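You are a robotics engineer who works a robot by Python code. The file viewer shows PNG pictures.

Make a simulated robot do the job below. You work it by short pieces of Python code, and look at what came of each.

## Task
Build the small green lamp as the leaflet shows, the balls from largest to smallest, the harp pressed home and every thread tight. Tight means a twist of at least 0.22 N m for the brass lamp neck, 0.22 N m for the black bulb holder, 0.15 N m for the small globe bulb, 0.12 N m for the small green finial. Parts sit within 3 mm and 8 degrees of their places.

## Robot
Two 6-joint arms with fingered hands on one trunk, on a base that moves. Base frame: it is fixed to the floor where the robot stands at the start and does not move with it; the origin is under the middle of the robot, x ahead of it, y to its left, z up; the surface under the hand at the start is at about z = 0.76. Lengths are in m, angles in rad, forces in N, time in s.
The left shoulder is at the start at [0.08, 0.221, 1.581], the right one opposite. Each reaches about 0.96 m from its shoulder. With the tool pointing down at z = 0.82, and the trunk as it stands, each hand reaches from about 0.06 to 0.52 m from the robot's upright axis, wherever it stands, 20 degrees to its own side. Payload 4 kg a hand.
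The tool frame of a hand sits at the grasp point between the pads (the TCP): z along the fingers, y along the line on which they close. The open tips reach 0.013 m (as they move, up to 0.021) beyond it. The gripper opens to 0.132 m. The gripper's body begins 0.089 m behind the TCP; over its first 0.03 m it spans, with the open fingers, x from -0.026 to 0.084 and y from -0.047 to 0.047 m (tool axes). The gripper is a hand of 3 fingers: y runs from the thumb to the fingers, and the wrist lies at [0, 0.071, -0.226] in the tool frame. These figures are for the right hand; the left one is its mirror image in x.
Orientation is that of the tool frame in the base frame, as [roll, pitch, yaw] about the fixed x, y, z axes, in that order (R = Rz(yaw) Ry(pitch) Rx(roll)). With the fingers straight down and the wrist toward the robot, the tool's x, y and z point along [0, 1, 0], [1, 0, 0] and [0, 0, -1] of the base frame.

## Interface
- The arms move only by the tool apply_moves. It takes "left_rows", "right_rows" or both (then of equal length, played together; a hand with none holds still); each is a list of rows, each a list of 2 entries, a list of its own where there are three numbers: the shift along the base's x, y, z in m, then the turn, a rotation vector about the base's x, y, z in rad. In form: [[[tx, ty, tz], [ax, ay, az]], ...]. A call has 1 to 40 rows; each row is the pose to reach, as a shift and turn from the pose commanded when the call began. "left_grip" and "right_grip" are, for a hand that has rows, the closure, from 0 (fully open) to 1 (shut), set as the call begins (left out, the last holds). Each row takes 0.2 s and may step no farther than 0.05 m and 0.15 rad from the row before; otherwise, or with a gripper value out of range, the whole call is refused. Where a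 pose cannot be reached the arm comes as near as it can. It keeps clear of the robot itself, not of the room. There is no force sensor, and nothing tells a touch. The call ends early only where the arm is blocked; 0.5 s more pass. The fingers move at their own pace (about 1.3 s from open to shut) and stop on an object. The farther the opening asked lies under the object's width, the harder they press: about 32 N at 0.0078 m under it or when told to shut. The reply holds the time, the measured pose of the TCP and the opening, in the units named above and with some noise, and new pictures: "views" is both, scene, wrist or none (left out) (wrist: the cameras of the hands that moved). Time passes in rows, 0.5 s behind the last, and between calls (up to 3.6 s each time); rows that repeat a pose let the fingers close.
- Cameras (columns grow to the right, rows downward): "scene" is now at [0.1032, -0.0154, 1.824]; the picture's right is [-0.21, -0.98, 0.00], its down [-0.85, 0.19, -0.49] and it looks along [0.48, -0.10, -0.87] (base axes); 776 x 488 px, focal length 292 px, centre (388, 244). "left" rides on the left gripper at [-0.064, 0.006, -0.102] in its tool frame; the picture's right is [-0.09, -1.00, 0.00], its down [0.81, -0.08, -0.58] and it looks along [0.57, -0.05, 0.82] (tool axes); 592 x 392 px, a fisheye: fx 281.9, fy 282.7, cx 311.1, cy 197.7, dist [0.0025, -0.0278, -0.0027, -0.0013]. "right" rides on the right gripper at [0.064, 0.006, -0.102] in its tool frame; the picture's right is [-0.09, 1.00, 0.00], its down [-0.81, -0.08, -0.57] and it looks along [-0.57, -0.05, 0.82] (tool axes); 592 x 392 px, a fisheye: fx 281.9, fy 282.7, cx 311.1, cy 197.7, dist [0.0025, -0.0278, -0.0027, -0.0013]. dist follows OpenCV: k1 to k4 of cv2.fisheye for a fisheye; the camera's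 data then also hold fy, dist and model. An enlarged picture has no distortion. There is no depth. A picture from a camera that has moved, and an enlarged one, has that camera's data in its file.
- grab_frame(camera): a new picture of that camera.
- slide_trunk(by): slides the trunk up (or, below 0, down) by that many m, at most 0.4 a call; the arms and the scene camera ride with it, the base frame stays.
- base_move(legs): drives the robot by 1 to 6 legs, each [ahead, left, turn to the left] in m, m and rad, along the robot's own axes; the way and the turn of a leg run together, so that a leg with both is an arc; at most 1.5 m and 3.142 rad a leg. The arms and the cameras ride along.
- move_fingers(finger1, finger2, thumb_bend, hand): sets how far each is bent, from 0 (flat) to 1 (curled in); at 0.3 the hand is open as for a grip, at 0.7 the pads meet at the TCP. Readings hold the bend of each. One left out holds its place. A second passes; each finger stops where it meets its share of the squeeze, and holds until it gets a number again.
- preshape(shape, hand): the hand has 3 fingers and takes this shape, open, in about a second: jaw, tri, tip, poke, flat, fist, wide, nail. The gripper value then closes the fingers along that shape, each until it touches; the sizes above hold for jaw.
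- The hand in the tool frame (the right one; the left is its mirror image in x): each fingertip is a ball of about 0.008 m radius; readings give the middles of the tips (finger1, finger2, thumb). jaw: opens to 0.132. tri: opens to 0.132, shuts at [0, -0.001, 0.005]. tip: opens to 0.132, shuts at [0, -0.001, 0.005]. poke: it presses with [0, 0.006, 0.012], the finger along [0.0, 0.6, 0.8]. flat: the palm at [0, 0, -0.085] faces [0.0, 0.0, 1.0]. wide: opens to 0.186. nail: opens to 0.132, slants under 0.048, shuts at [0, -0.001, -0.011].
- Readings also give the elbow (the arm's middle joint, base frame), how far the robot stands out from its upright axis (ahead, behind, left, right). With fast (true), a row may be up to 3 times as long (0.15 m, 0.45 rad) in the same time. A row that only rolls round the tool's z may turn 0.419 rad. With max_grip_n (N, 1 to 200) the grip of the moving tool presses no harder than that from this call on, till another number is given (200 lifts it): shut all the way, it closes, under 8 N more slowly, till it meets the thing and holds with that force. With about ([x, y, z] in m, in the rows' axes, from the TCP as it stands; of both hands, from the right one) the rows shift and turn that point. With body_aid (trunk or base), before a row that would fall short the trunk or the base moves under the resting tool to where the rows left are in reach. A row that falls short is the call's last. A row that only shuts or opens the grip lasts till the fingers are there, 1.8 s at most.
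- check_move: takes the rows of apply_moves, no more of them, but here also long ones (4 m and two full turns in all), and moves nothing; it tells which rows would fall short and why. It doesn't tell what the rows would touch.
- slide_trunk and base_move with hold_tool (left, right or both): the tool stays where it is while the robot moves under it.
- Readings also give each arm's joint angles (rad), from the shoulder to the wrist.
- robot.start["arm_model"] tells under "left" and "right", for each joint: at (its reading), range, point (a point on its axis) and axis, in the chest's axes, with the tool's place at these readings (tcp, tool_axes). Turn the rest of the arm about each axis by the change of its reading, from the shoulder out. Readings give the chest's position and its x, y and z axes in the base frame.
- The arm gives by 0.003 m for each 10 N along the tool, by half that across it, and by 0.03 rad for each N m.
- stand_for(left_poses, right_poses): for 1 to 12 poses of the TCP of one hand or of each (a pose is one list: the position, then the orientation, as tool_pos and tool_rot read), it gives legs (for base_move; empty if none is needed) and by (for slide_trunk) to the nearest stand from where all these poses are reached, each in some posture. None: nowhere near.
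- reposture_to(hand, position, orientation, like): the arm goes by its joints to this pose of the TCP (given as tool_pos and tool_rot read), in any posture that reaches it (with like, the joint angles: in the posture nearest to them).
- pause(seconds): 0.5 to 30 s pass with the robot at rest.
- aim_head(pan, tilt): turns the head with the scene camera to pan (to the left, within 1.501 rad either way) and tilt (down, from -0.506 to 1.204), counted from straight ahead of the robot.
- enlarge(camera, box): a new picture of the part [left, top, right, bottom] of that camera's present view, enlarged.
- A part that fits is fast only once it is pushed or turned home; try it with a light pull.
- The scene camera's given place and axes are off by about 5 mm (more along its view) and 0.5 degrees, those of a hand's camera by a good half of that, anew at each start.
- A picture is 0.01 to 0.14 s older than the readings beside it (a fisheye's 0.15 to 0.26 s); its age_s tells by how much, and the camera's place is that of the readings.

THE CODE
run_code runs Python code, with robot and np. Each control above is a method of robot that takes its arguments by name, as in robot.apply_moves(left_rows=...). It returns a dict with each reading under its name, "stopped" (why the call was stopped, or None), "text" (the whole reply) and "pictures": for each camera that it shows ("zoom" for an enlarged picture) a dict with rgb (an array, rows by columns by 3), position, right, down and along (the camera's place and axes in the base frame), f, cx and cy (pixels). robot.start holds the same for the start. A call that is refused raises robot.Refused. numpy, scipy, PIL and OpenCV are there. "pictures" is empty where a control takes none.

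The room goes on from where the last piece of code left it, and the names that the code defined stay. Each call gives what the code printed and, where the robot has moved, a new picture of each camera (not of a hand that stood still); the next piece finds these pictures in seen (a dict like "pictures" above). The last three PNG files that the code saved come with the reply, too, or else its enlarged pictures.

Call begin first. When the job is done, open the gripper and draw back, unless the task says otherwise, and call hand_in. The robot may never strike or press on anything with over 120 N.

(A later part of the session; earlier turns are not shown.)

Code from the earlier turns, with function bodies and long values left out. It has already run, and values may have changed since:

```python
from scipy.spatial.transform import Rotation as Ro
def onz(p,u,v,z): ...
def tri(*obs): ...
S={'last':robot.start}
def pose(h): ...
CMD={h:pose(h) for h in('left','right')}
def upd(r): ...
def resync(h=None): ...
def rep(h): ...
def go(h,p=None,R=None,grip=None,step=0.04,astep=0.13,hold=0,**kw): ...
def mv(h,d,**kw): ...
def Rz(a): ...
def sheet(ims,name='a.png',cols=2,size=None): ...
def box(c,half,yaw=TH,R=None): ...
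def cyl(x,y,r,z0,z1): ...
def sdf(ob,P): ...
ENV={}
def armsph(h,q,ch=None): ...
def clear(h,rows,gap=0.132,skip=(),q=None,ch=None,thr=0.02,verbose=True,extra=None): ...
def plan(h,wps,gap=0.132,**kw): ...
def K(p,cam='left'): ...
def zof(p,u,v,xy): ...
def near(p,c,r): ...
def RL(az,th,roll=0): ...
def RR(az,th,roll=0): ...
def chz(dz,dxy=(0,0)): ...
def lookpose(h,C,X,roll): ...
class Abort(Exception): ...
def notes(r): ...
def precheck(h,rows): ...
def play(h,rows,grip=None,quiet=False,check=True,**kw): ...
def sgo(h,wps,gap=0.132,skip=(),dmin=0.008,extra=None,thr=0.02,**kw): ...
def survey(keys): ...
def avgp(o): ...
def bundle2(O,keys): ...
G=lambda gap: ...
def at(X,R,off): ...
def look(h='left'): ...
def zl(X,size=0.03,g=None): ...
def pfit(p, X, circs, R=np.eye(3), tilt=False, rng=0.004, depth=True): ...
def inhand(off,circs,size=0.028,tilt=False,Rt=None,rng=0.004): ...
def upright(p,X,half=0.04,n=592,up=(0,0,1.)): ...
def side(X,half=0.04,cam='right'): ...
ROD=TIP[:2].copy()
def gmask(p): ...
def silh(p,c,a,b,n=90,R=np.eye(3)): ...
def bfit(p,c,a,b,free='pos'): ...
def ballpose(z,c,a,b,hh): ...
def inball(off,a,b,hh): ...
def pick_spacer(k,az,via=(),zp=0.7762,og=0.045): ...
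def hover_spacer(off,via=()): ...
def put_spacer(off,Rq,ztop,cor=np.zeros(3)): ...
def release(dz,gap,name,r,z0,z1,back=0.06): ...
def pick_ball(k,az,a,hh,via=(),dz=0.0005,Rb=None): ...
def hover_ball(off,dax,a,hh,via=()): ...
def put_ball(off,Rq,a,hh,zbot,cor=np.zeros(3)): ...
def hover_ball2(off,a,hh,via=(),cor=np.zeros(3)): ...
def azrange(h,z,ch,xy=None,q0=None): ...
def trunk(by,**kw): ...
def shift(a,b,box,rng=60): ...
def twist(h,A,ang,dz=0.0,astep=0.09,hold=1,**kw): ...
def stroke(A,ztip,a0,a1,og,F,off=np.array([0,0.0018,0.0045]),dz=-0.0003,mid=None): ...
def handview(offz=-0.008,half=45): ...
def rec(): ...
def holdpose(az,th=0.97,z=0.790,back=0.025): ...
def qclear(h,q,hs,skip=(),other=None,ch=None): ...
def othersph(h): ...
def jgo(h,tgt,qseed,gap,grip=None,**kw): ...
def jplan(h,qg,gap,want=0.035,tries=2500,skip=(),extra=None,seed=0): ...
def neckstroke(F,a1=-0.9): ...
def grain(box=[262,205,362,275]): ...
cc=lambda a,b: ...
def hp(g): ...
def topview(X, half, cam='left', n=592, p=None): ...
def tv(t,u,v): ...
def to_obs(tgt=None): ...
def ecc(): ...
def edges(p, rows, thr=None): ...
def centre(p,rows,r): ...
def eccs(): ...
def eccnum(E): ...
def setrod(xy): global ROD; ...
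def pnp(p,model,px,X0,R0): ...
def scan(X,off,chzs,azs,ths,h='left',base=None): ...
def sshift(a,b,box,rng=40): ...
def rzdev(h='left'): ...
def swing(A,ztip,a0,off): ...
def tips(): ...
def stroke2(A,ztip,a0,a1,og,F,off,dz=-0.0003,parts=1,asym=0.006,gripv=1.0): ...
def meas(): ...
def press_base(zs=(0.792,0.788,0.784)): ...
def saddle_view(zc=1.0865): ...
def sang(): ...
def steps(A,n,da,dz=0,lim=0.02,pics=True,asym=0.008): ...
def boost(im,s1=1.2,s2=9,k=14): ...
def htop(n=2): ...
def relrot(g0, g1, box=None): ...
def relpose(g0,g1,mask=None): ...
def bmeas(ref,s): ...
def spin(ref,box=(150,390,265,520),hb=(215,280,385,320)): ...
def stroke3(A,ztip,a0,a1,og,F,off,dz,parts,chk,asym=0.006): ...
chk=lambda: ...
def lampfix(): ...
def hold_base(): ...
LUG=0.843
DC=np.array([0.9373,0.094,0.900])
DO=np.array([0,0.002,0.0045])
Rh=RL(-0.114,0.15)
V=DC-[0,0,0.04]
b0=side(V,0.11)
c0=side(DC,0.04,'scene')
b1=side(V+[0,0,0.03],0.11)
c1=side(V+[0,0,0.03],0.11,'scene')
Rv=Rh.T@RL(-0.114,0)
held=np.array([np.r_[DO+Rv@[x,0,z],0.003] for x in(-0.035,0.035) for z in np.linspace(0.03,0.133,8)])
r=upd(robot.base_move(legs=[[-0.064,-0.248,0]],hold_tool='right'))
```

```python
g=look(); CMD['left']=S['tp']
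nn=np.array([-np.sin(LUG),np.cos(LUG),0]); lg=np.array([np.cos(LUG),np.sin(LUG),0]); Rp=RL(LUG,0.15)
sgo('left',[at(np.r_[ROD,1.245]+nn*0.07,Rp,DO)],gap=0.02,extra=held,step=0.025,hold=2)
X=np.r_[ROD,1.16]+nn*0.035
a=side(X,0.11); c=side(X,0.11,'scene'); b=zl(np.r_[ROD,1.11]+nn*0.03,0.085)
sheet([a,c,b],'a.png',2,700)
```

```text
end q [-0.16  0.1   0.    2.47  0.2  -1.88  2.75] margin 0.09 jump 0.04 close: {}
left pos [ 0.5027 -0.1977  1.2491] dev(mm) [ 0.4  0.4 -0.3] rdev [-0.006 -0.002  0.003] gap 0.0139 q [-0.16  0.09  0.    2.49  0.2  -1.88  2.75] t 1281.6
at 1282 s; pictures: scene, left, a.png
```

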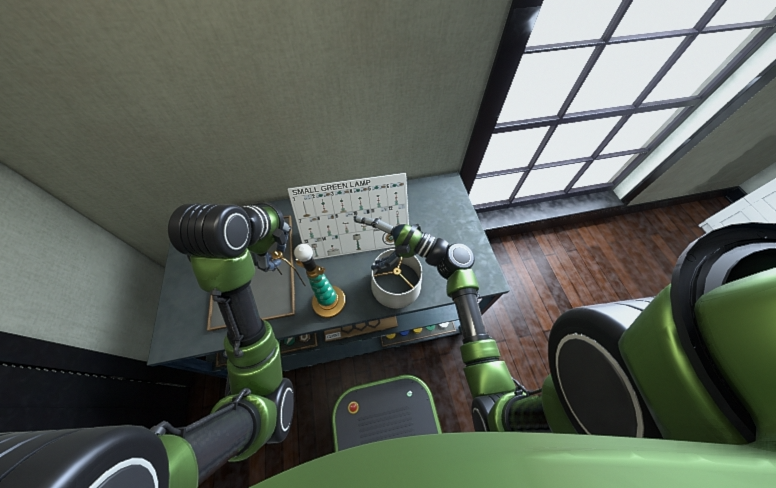

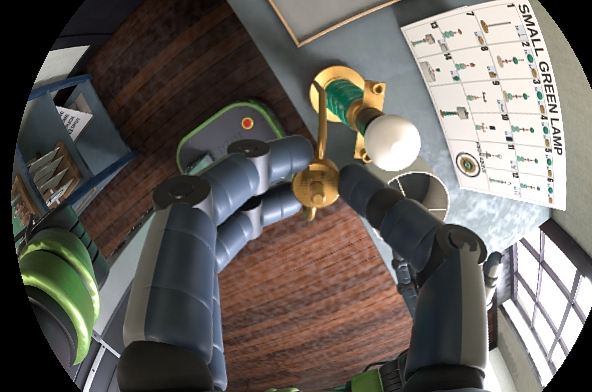

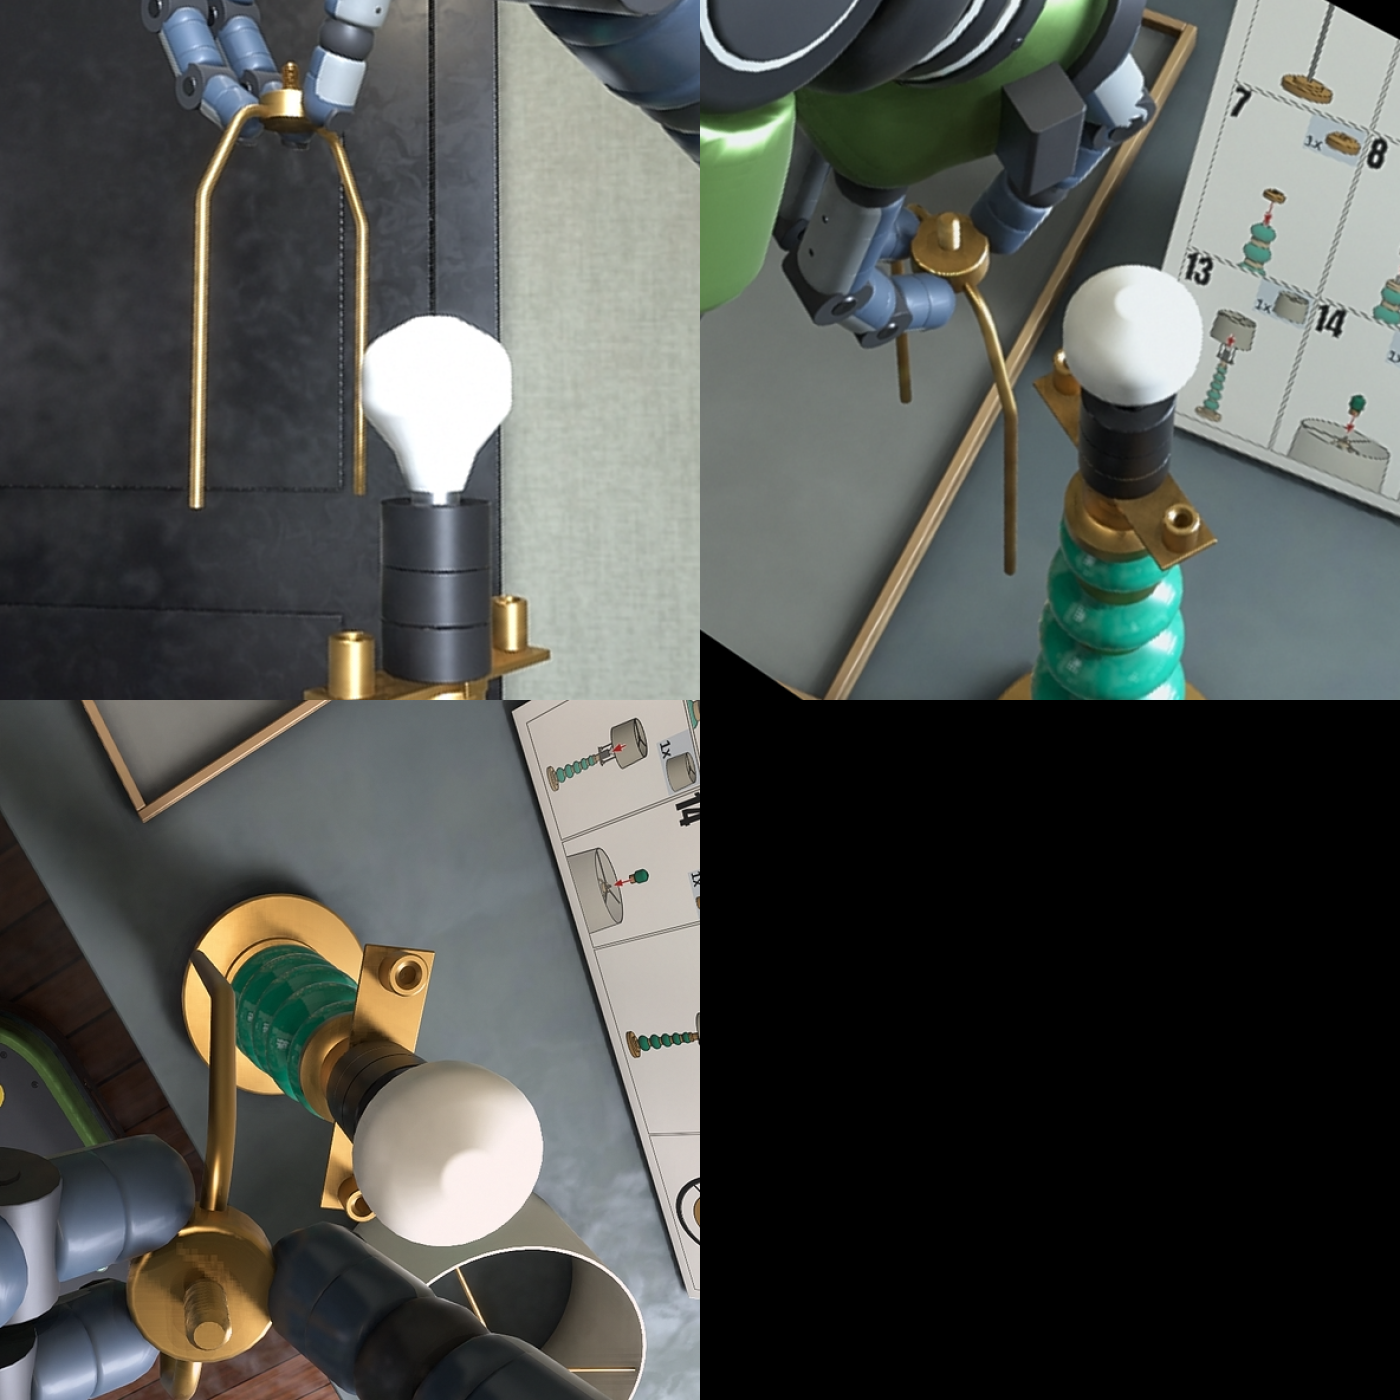

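```python
k=592/700
def T2(pa,pc): 
    Xx,e=tri((a,pa[0]*k,pa[1]*k),(c,pc[0]*k,pc[1]*k)); print(np.round(Xx,4),e[0]); return Xx
tn=T2((196,507),(310,572)); tf=T2((360,494),(206,400)); bn=T2((204,192),(312,415)); dt=T2((289,97),(250,240)); sn=T2((350,636),(482,520)); sf=T2((510,600),(364,357)); bt=T2((437,318),(432,298))
print('legs',np.linalg.norm(tf-tn),np.arctan2(*(tf-tn)[[1,0]]),'sockets',np.linalg.norm(sf-sn),np.arctan2(*(sf-sn)[[1,0]]),(sn+sf)/2)
print('tilt',(dt-(tn+tf)/2)/0.138,(bn-tn)/np.linalg.norm(bn-tn),'lamp',(bt-(sn+sf)/2)/0.085)
p,R=S['tp']; print('disc by hand',p+R@DO+[0,0,0.0048])
k3=b['rgb'].shape[1]/700; print('far socket by left',onz(b,405*k3,274*k3,1.0865),'near',onz(b,360*k3,500*k3,1.0865))
```

```text
[ 0.4768 -0.222   1.1097] 0.0032
[ 0.5268 -0.1698  1.1099] 0.0028
[ 0.4787 -0.2239  1.2082] 0.0032
[ 0.5043 -0.1979  1.2476] 0.0017
[ 0.5262 -0.2671  1.0805] 0.0031
[ 0.5756 -0.2104  1.08  ] 0.0024
[ 0.5518 -0.2398  1.1669] 0.0021
legs 0.07235189251694464 0.806094749363188 sockets 0.07521979196829072 0.8547714087674684 [ 0.5509 -0.2388  1.0802]
tilt [ 0.0181 -0.0145  0.9986] [ 0.0201 -0.0193  0.9996] lamp [ 0.0105 -0.012   1.0191]
disc by hand [ 0.5014 -0.1957  1.2497]
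far socket by left [ 0.574  -0.213   1.0865] near [ 0.5276 -0.2651  1.0865]
at 1282 s; pictures: none, as the robot has not moved
```

```python
p,R=CMD['left']; LT=DO+Rv@[0,0,0.133]; L0=p+R@LT
Q=Rz(0.045)@Ro.from_rotvec(np.cross([0.008,-0.003,1],[0,0,1])).as_matrix()
D=np.array([0.0491,-0.0429,-0.004])
go('left',*at(L0+D*0.55,Q@R,LT),step=0.012,hold=1)
X=np.r_[ROD,1.135]
a=side(X,0.085); c=side(X,0.085,'scene'); b=zl(np.r_[ROD,1.13],0.06)
sheet([a,c,b],'a.png',2,700)
```

```text
left pos [ 0.5277 -0.221   1.2479] dev(mm) [-0.6  0.3  0.6] rdev [-0.006  0.     0.001] gap 0.014 q [-0.22  0.15  0.    2.4   0.13 -1.84  2.8 ] t 1282.7
at 1283 s; pictures: scene, left, a.png
```

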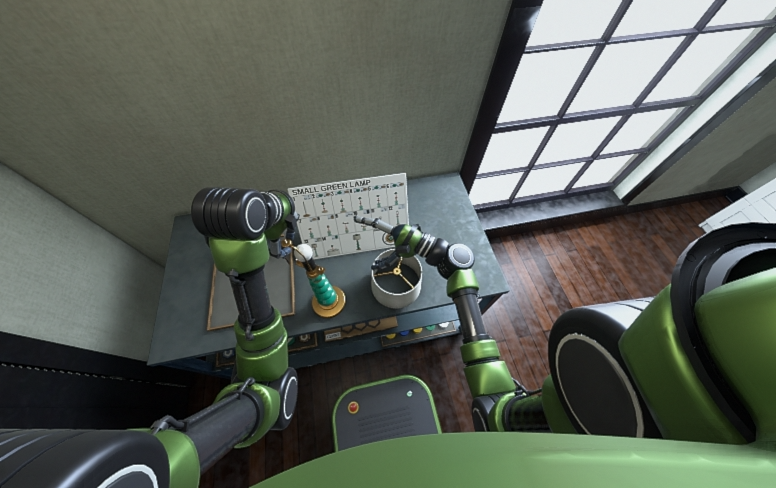

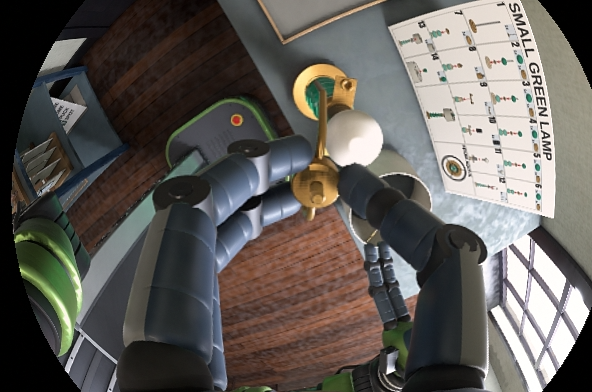

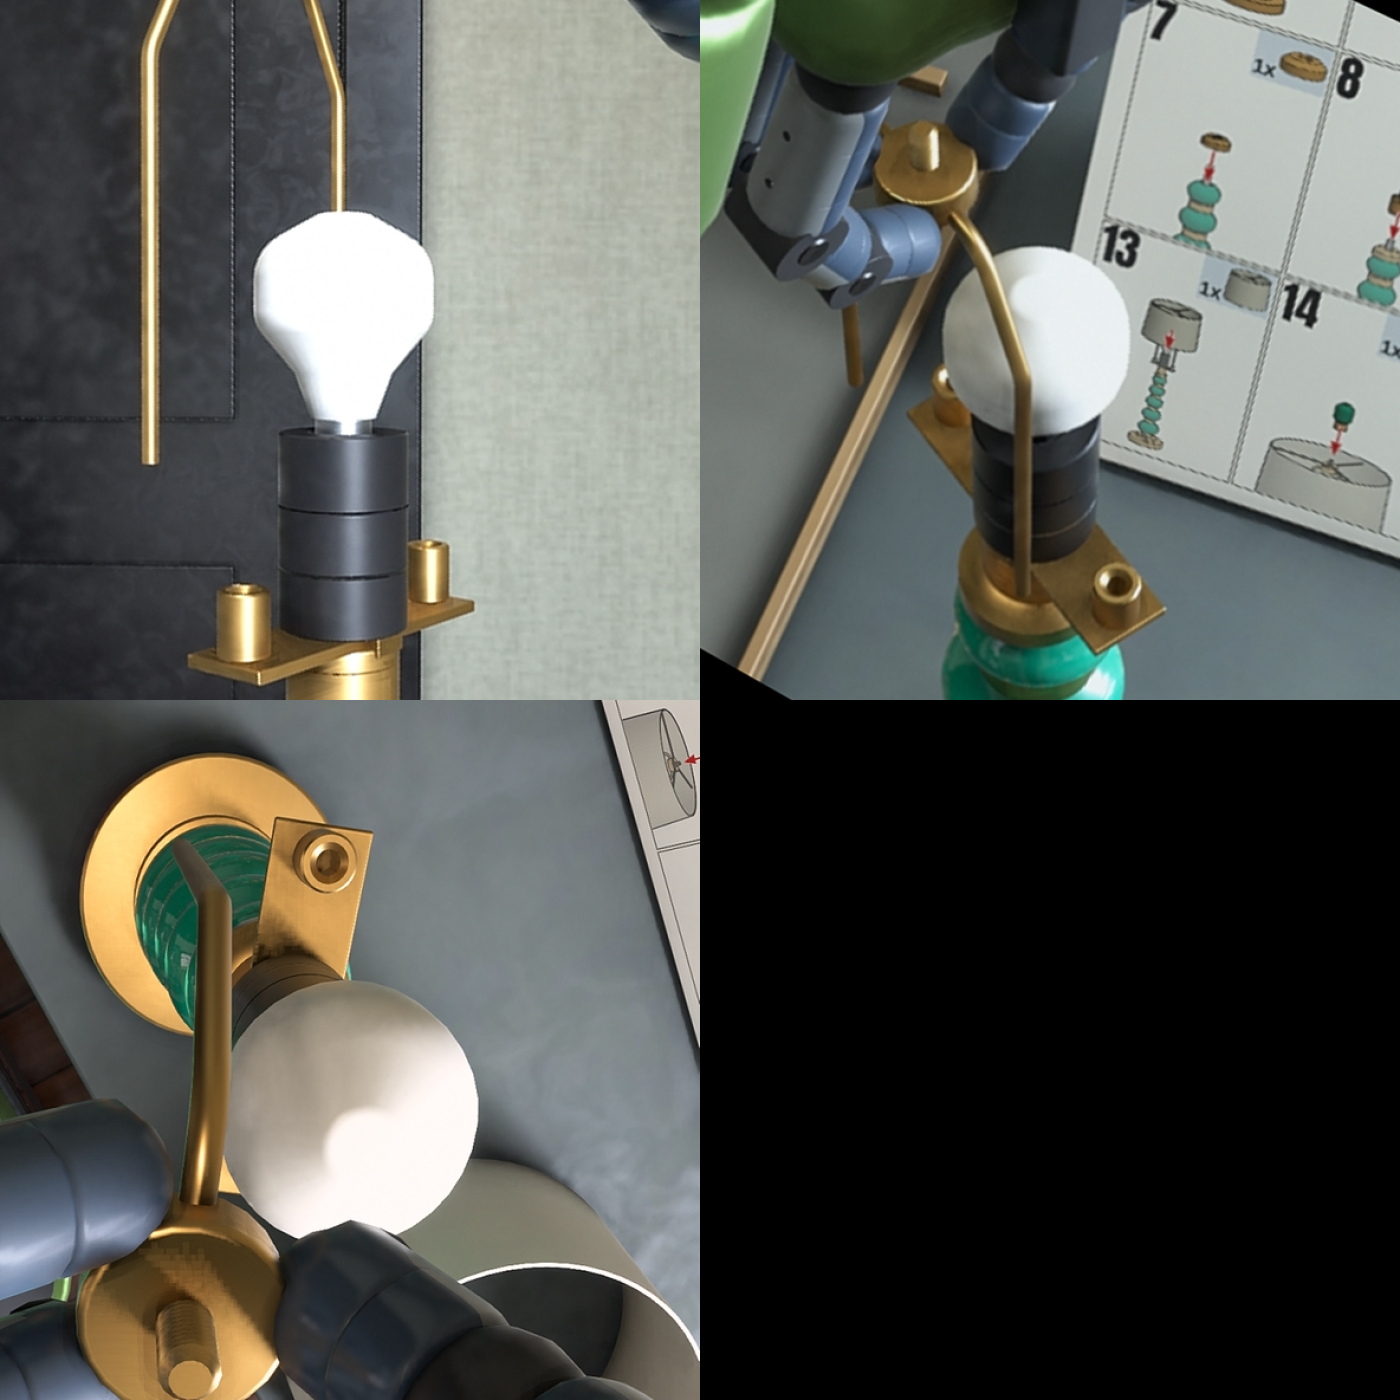

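```python
mv('left',D*0.45,step=0.01,quiet=True); mv('left',[0,0,-0.016],step=0.008,hold=2)
X=np.r_[ROD,1.095]
def hviews():
    a=side(X,0.045); c=side(X,0.05,'scene'); b=zl(np.r_[ROD,1.09]+lg*0.035,0.02); sheet([a,c,b],'a.png',2,700); return a,c,b
a,c,b=hviews()
```

```text
left pos [ 0.5495 -0.2415  1.2286] dev(mm) [-0.8 -0.9 -0.9] rdev [-0.005 -0.     0.001] gap 0.014 q [-0.25  0.17  0.    2.3   0.1  -1.75  2.82] t 1284.7
at 1285 s; pictures: scene, left, a.png
```

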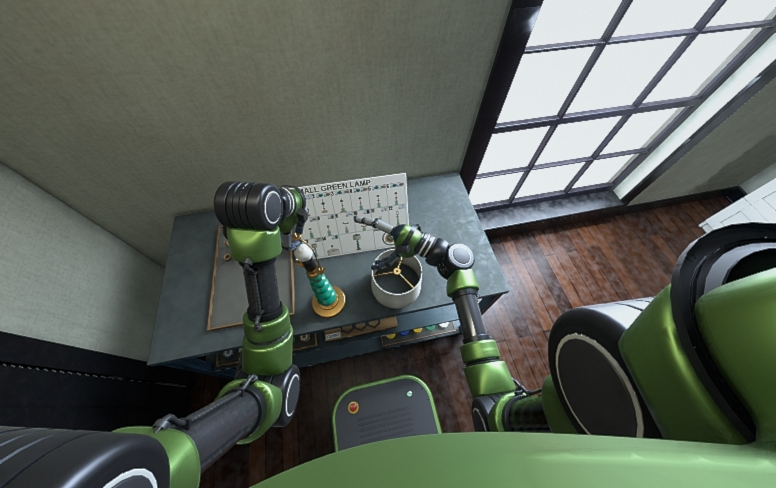

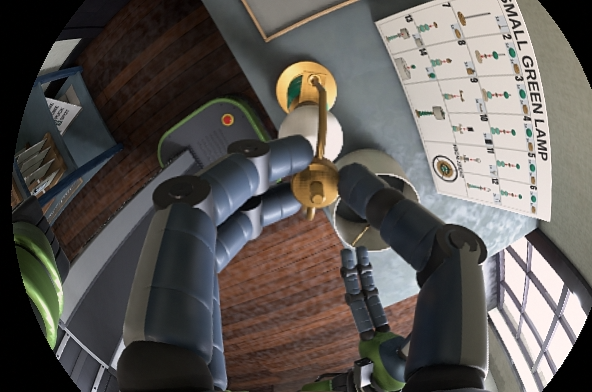

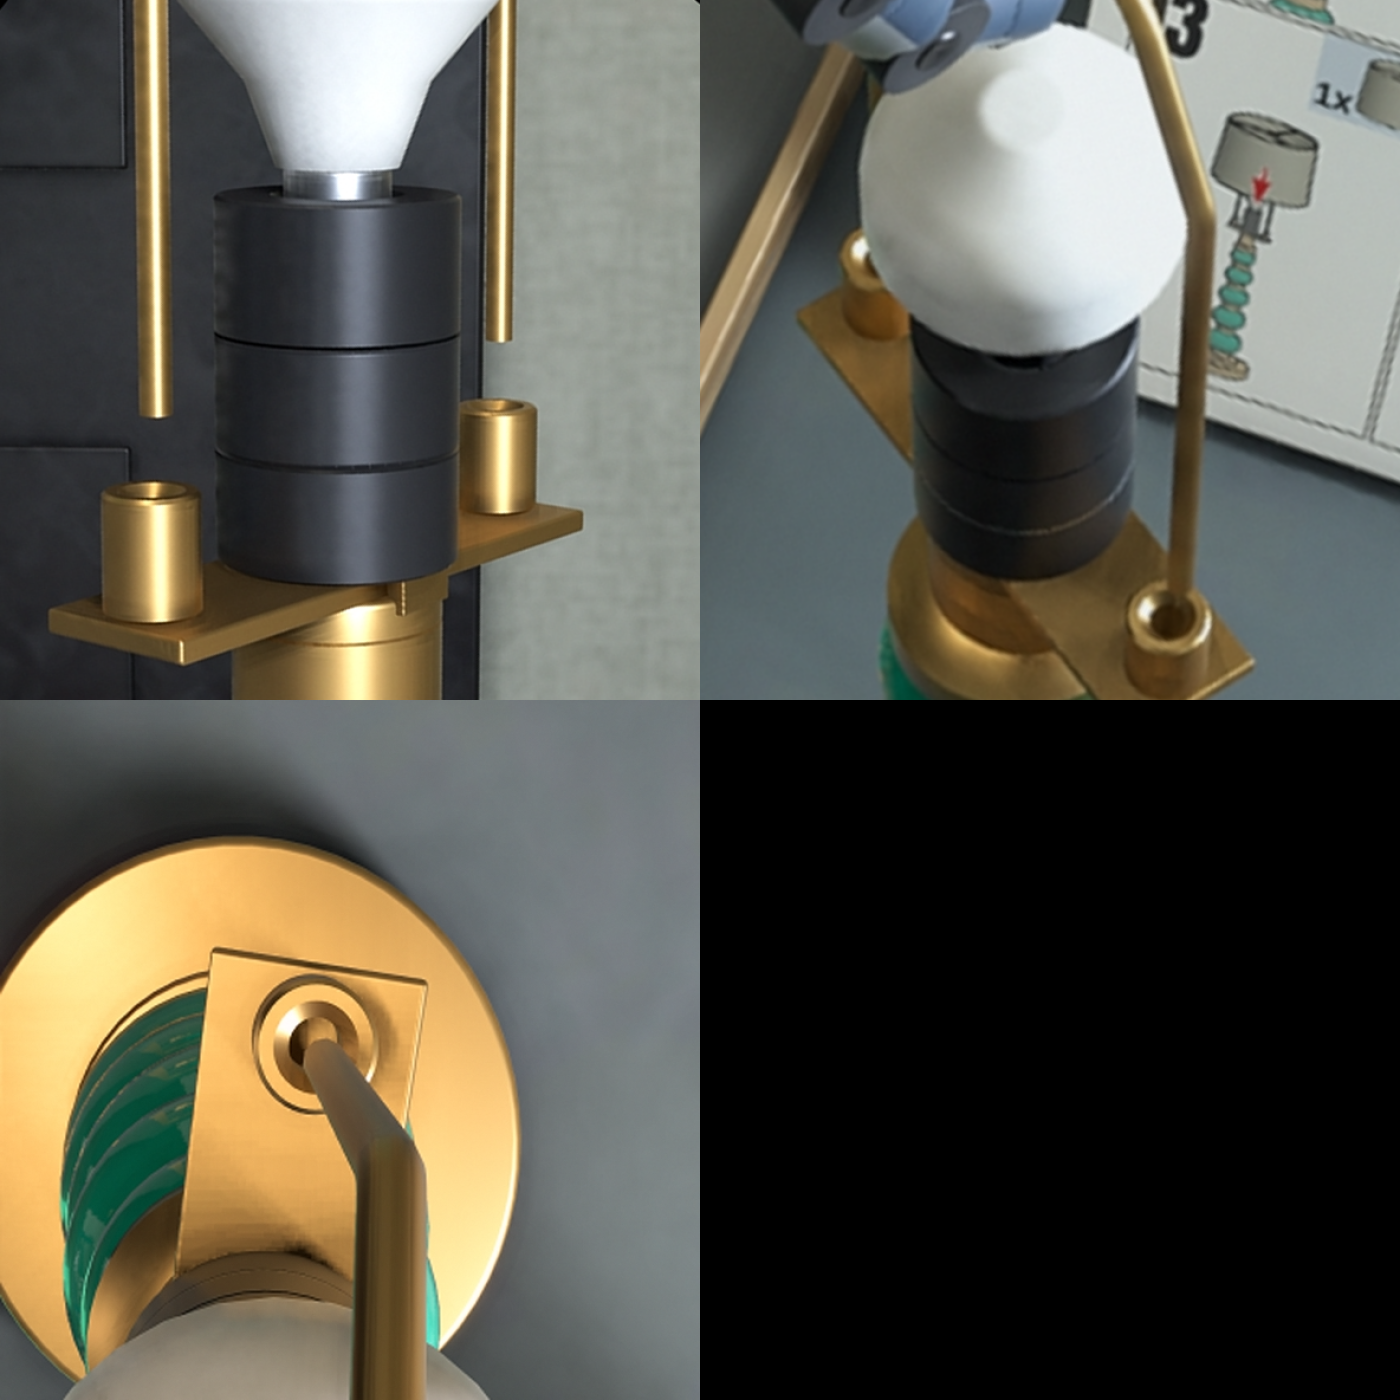

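```python
p,R=CMD['left']; L0=p+R@LT
go('left',*at(L0+lg*0.00055+nn*0.0007+[0,0,-0.0065],Rz(-0.013)@R,LT),step=0.004,hold=2)
a,c,b=hviews()
```

```text
left pos [ 0.5489 -0.2411  1.2223] dev(mm) [-1.3 -1.4 -0.7] rdev [-0.003  0.002  0.004] gap 0.014 q [-0.25  0.15  0.    2.29  0.11 -1.73  2.81] t 1285.6
at 1286 s; pictures: scene, left, a.png
```

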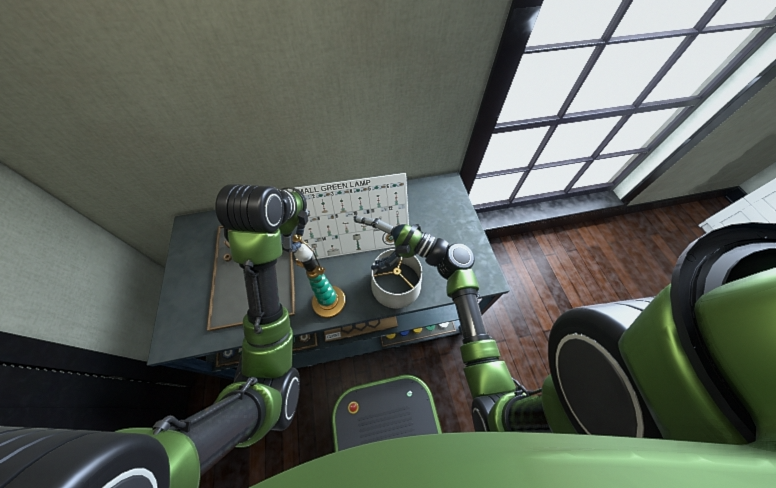

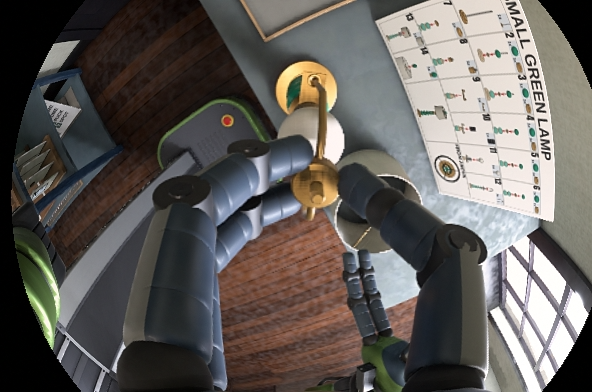

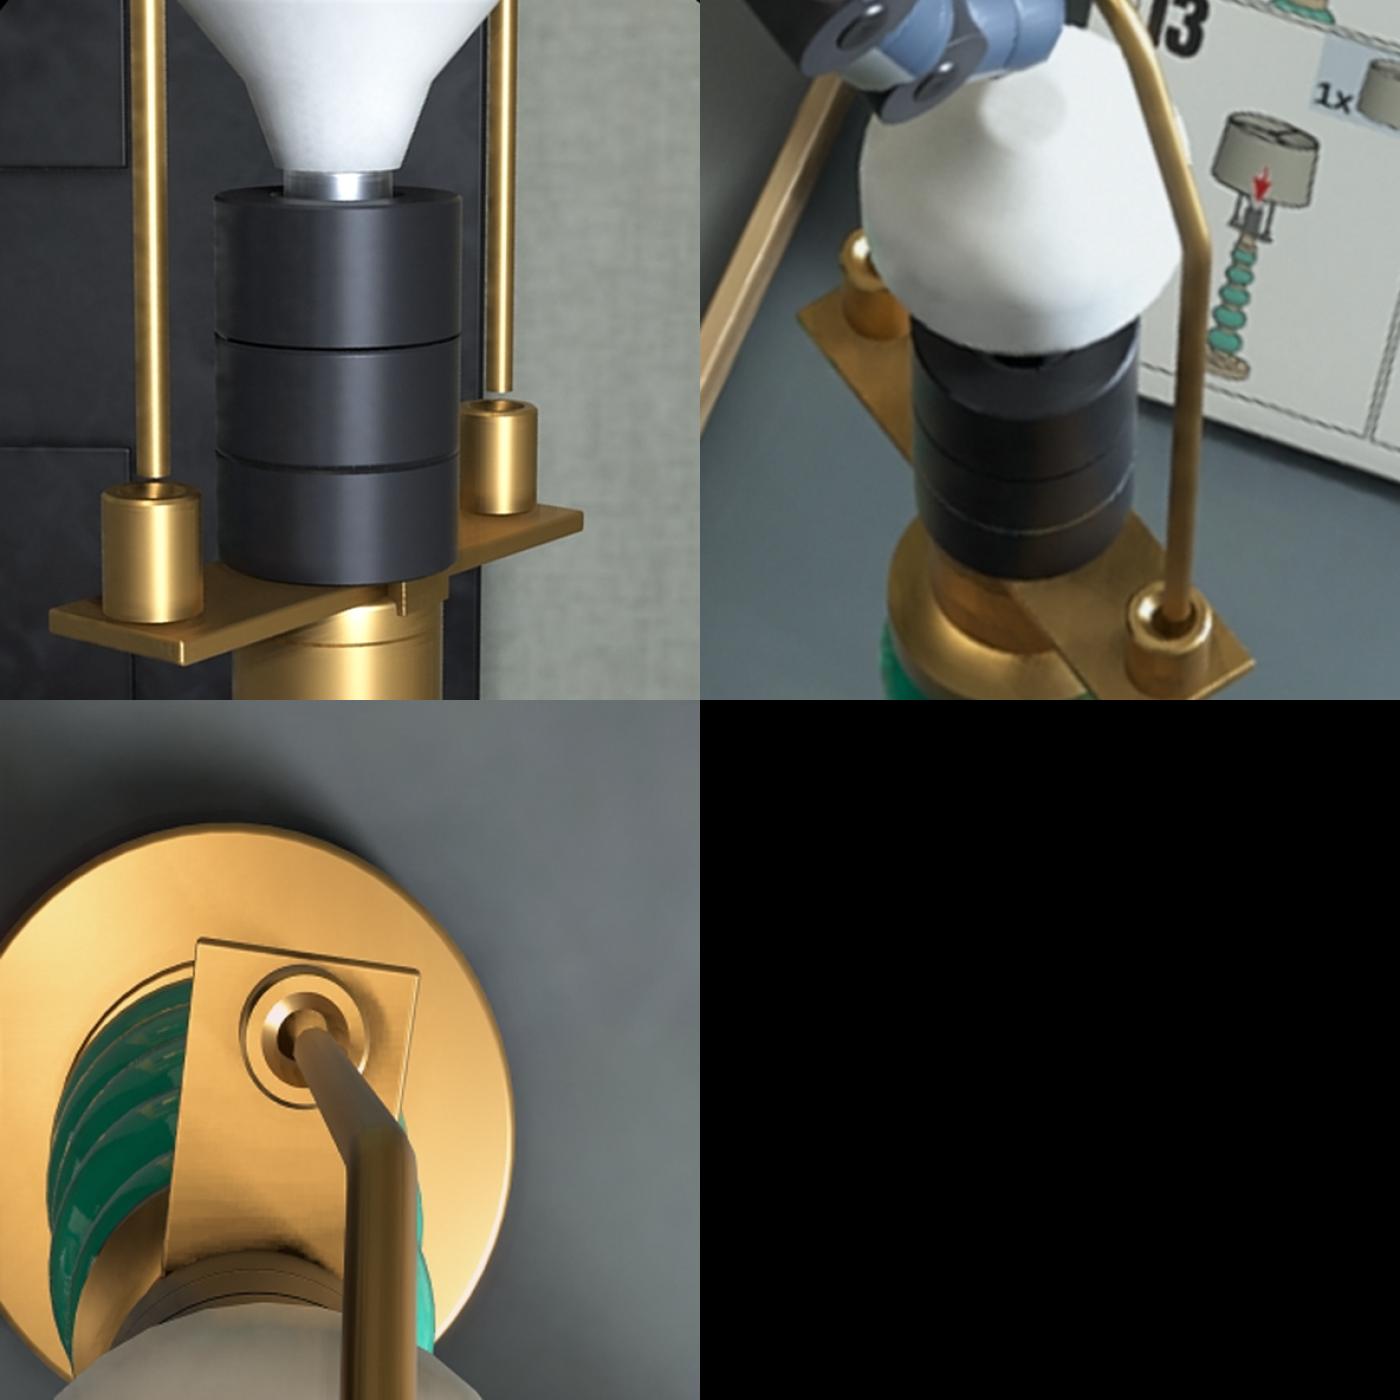

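```python
mv('left',[0,0.0016,0],hold=1)
ims=[]
for i in range(9):
    mv('left',[0,0,-0.002],hold=1); dz=pose('left')[0][2]-CMD['left'][0][2]
    if i==1: ims+= [side(X,0.045),side(X,0.05,'scene')]
    if dz>0.0012: break
ims+=[side(np.r_[ROD,1.15],0.085),side(X,0.05,'scene')]; print(tips())
sheet(ims,'a.png',2,700)
```

```text
left pos [ 0.5508 -0.2391  1.2225] dev(mm) [ 0.6 -1.  -0.5] rdev [-0.003  0.002  0.004] gap 0.014 q [-0.24  0.15  0.    2.3   0.11 -1.73  2.8 ] t 1286.2
left pos [ 0.5489 -0.2407  1.2217] dev(mm) [-1.3 -2.6  0.7] rdev [-0.003  0.002  0.004] gap 0.0142 q [-0.24  0.15  0.    2.29  0.11 -1.72  2.8 ] t 1286.9
left pos [ 0.55   -0.2389  1.2199] dev(mm) [-0.2 -0.8  0.9] rdev [-0.003  0.002  0.004] gap 0.0148 q [-0.24  0.14  0.    2.29  0.11 -1.72  2.8 ] t 1287.5
left pos [ 0.5509 -0.238   1.2176] dev(mm) [0.7 0.1 0.6] rdev [-0.003  0.002  0.004] gap 0.0148 q [-0.24  0.14  0.    2.29  0.11 -1.71  2.8 ] t 1288.3
left pos [ 0.5498 -0.2395  1.2154] dev(mm) [-0.4 -1.4  0.4] rdev [-0.003  0.002  0.004] gap 0.0148 q [-0.24  0.13  0.    2.29  0.11 -1.71  2.8 ] t 1288.8
left pos [ 0.5495 -0.2385  1.2123] dev(mm) [-0.7 -0.4 -0.7] rdev [-0.003  0.002  0.004] gap 0.0148 q [-0.24  0.13  0.    2.28  0.11 -1.7   2.8 ] t 1289.3
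left pos [ 0.5497 -0.238   1.2097] dev(mm) [-0.5  0.1 -1.3] rdev [-0.003  0.002  0.004] gap 0.0148 q [-0.24  0.12  0.    2.28  0.11 -1.69  2.8 ] t 1289.9
left pos [ 0.5491 -0.2385  1.2087] dev(mm) [-1.1 -0.4 -0.3] rdev [-0.003  0.002  0.004] gap 0.0148 q [-0.24  0.12  0.    2.28  0.11 -1.69  2.8 ] t 1290.5
left pos [ 0.55   -0.2387  1.2082] dev(mm) [-0.2 -0.6  1.2] rdev [-0.003  0.002  0.004] gap 0.0149 q [-0.24  0.12  0.    2.28  0.11 -1.68  2.8 ] t 1290.9
[[-0.0122  0.0092  0.0051]
 [ 0.0119  0.0117  0.0034]
 [-0.0004 -0.0171  0.0047]]
at 1291 s; pictures: scene, left, a.png
```

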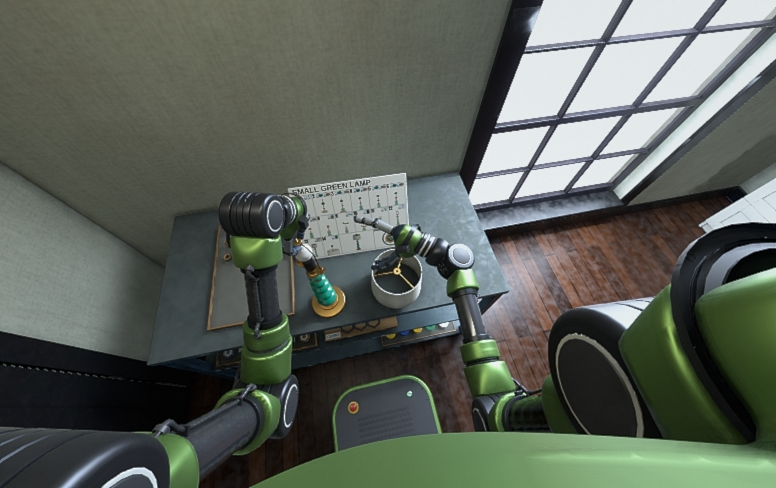

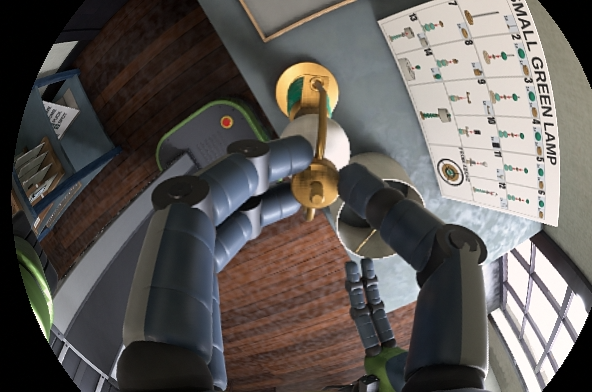

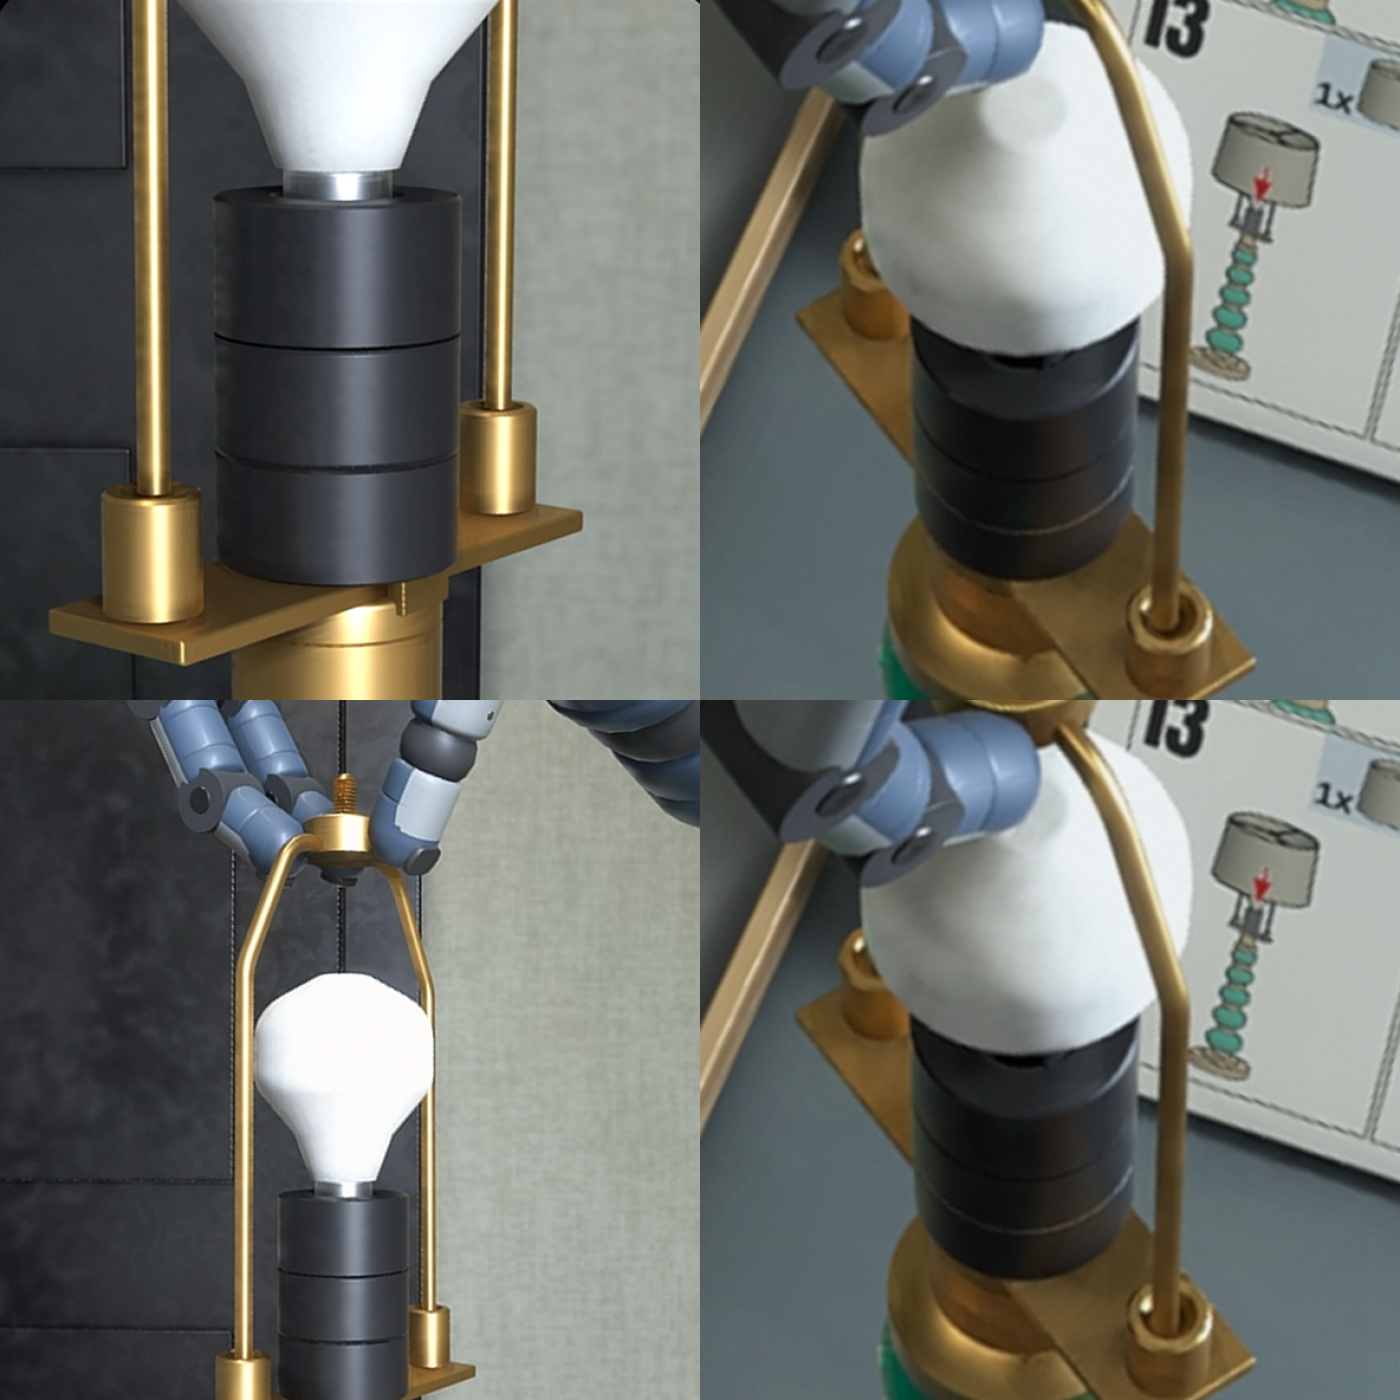

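```python
XH=np.r_[ROD,1.17]; h0=side(XH,0.06); sheet([h0],'h0.png',1)
def hmeas(ref=None):
    ref=h0 if ref is None else ref
    s=side(XH,0.06); a,v=sshift(ref,s,(150,205,215,290),60); b,w=sshift(ref,s,(245,500,335,580),30); k=0.12/592*1000
    print('   harp down %.2f mm, sideways %.2f (%.2f) lamp'%((a[1]-b[1])*k,(a[0]-b[0])*k,v),np.round(b*k,2),w); return s,(a[1]-b[1])*k
for i in range(4):
    mv('left',[0,0,-0.0015],hold=1); s,d=hmeas(); print('   ',np.round(tips()*1000,1).tolist())
    if pose('left')[0][2]-CMD['left'][0][2]>0.0045: break
sheet([h0,s],'a.png',2,592)
```

```text
left pos [ 0.5508 -0.239   1.2078] dev(mm) [ 0.6 -0.9  2.3] rdev [ 0.003 -0.002 -0.002] gap 0.0153 q [-0.25  0.12  0.    2.28  0.11 -1.68  2.79] t 1292.0
   harp down -0.35 mm, sideways 0.14 (0.99) lamp [-0.16 -0.02] 1.0
    [[-12.1, 8.8, 4.3], [11.9, 11.7, 3.4], [-0.4, -17.1, 4.7]]
left pos [ 0.551  -0.239   1.2075] dev(mm) [ 0.8 -0.9  3.5] rdev [-0.002 -0.005 -0.001] gap 0.0154 q [-0.24  0.11  0.    2.28  0.11 -1.67  2.79] t 1292.5
   harp down 0.71 mm, sideways -0.22 (0.99) lamp [-0.17  0.06] 1.0
    [[-12.1, 8.8, 4.3], [11.9, 11.7, 3.4], [-0.4, -17.1, 4.7]]
left pos [ 0.5503 -0.2393  1.2073] dev(mm) [ 0.1 -1.2  4.8] rdev [-0.002 -0.005 -0.001] gap 0.0156 q [-0.24  0.11  0.    2.28  0.11 -1.67  2.79] t 1293.1
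   harp down 0.67 mm, sideways -0.16 (0.99) lamp [-0.06 -0.  ] 1.0
    [[-12.1, 8.8, 4.3], [11.9, 11.7, 3.4], [-0.4, -17.1, 4.7]]
at 1293 s; pictures: scene, h0.png, a.png
```

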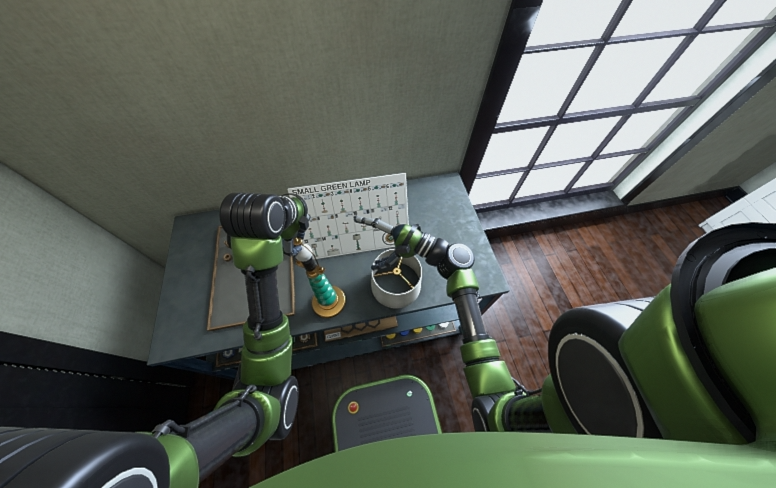

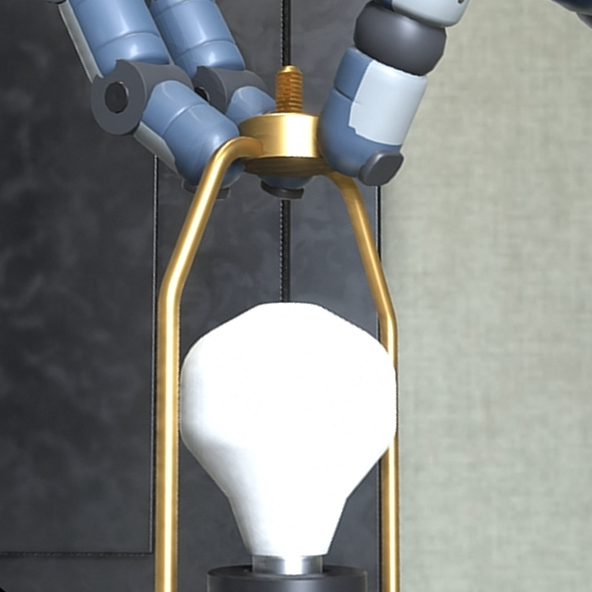

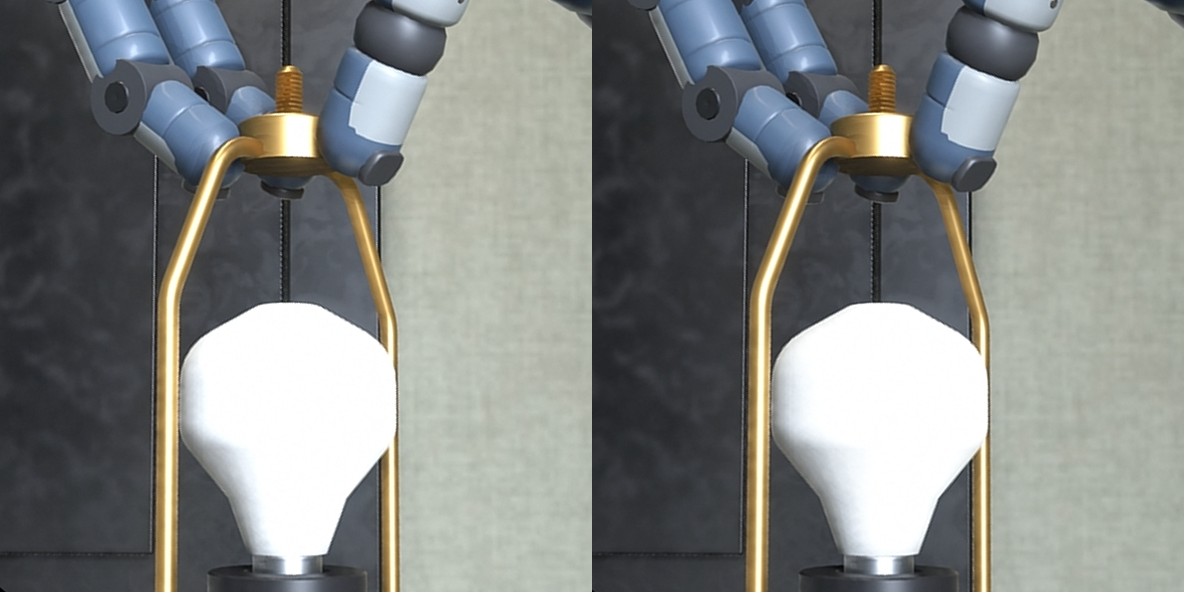

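```python
def hmeas(ref=None):
    ref=h0 if ref is None else ref
    s=side(XH,0.06); a,v=sshift(ref,s,(274,58,312,135),60); a2,v2=sshift(ref,s,(150,255,180,330),60); b,w=sshift(ref,s,(245,500,335,580),30); k=0.12/592*1000
    print('   harp down %.2f mm (bend %.2f), sideways %.2f (%.2f) lamp'%((a[1]-b[1])*k,(a2[1]-b[1])*k,(a[0]-b[0])*k,v),np.round(b*k,2),w); return s,(a[1]-b[1])*k
hmeas()
mv('left',[0,0,0.005],step=0.003,hold=1); hmeas()
for i in range(2):
    mv('left',[0,0,0.0012],hold=1); s,d=hmeas()
sheet([h0,s],'a.png',2,592)
```

```text
harp down -0.12 mm (bend 0.63), sideways 0.17 (0.98) lamp [-0.07  0.02] 1.0
left pos [ 0.5488 -0.2399  1.2079] dev(mm) [-1.4 -1.8  0.4] rdev [-0.    -0.002  0.002] gap 0.0144 q [-0.24  0.12  0.    2.28  0.11 -1.68  2.79] t 1293.8
   harp down -0.10 mm (bend 0.64), sideways 0.22 (0.99) lamp [0.28 0.05] 1.0
left pos [ 0.5487 -0.2398  1.2083] dev(mm) [-1.5 -1.7 -0.4] rdev [ 0.001 -0.     0.001] gap 0.0141 q [-0.24  0.12  0.    2.28  0.11 -1.68  2.79] t 1294.3
   harp down -0.09 mm (bend 0.69), sideways 0.21 (0.99) lamp [0.33 0.27] 0.99
left pos [ 0.5485 -0.2397  1.2084] dev(mm) [-1.7 -1.6 -1.5] rdev [ 0.001 -0.     0.001] gap 0.0144 q [-0.24  0.12  0.    2.28  0.11 -1.68  2.79] t 1294.8
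   harp down -0.05 mm (bend -0.04), sideways 0.19 (0.99) lamp [-0.01  0.07] 0.99
at 1295 s; pictures: scene, a.png
```

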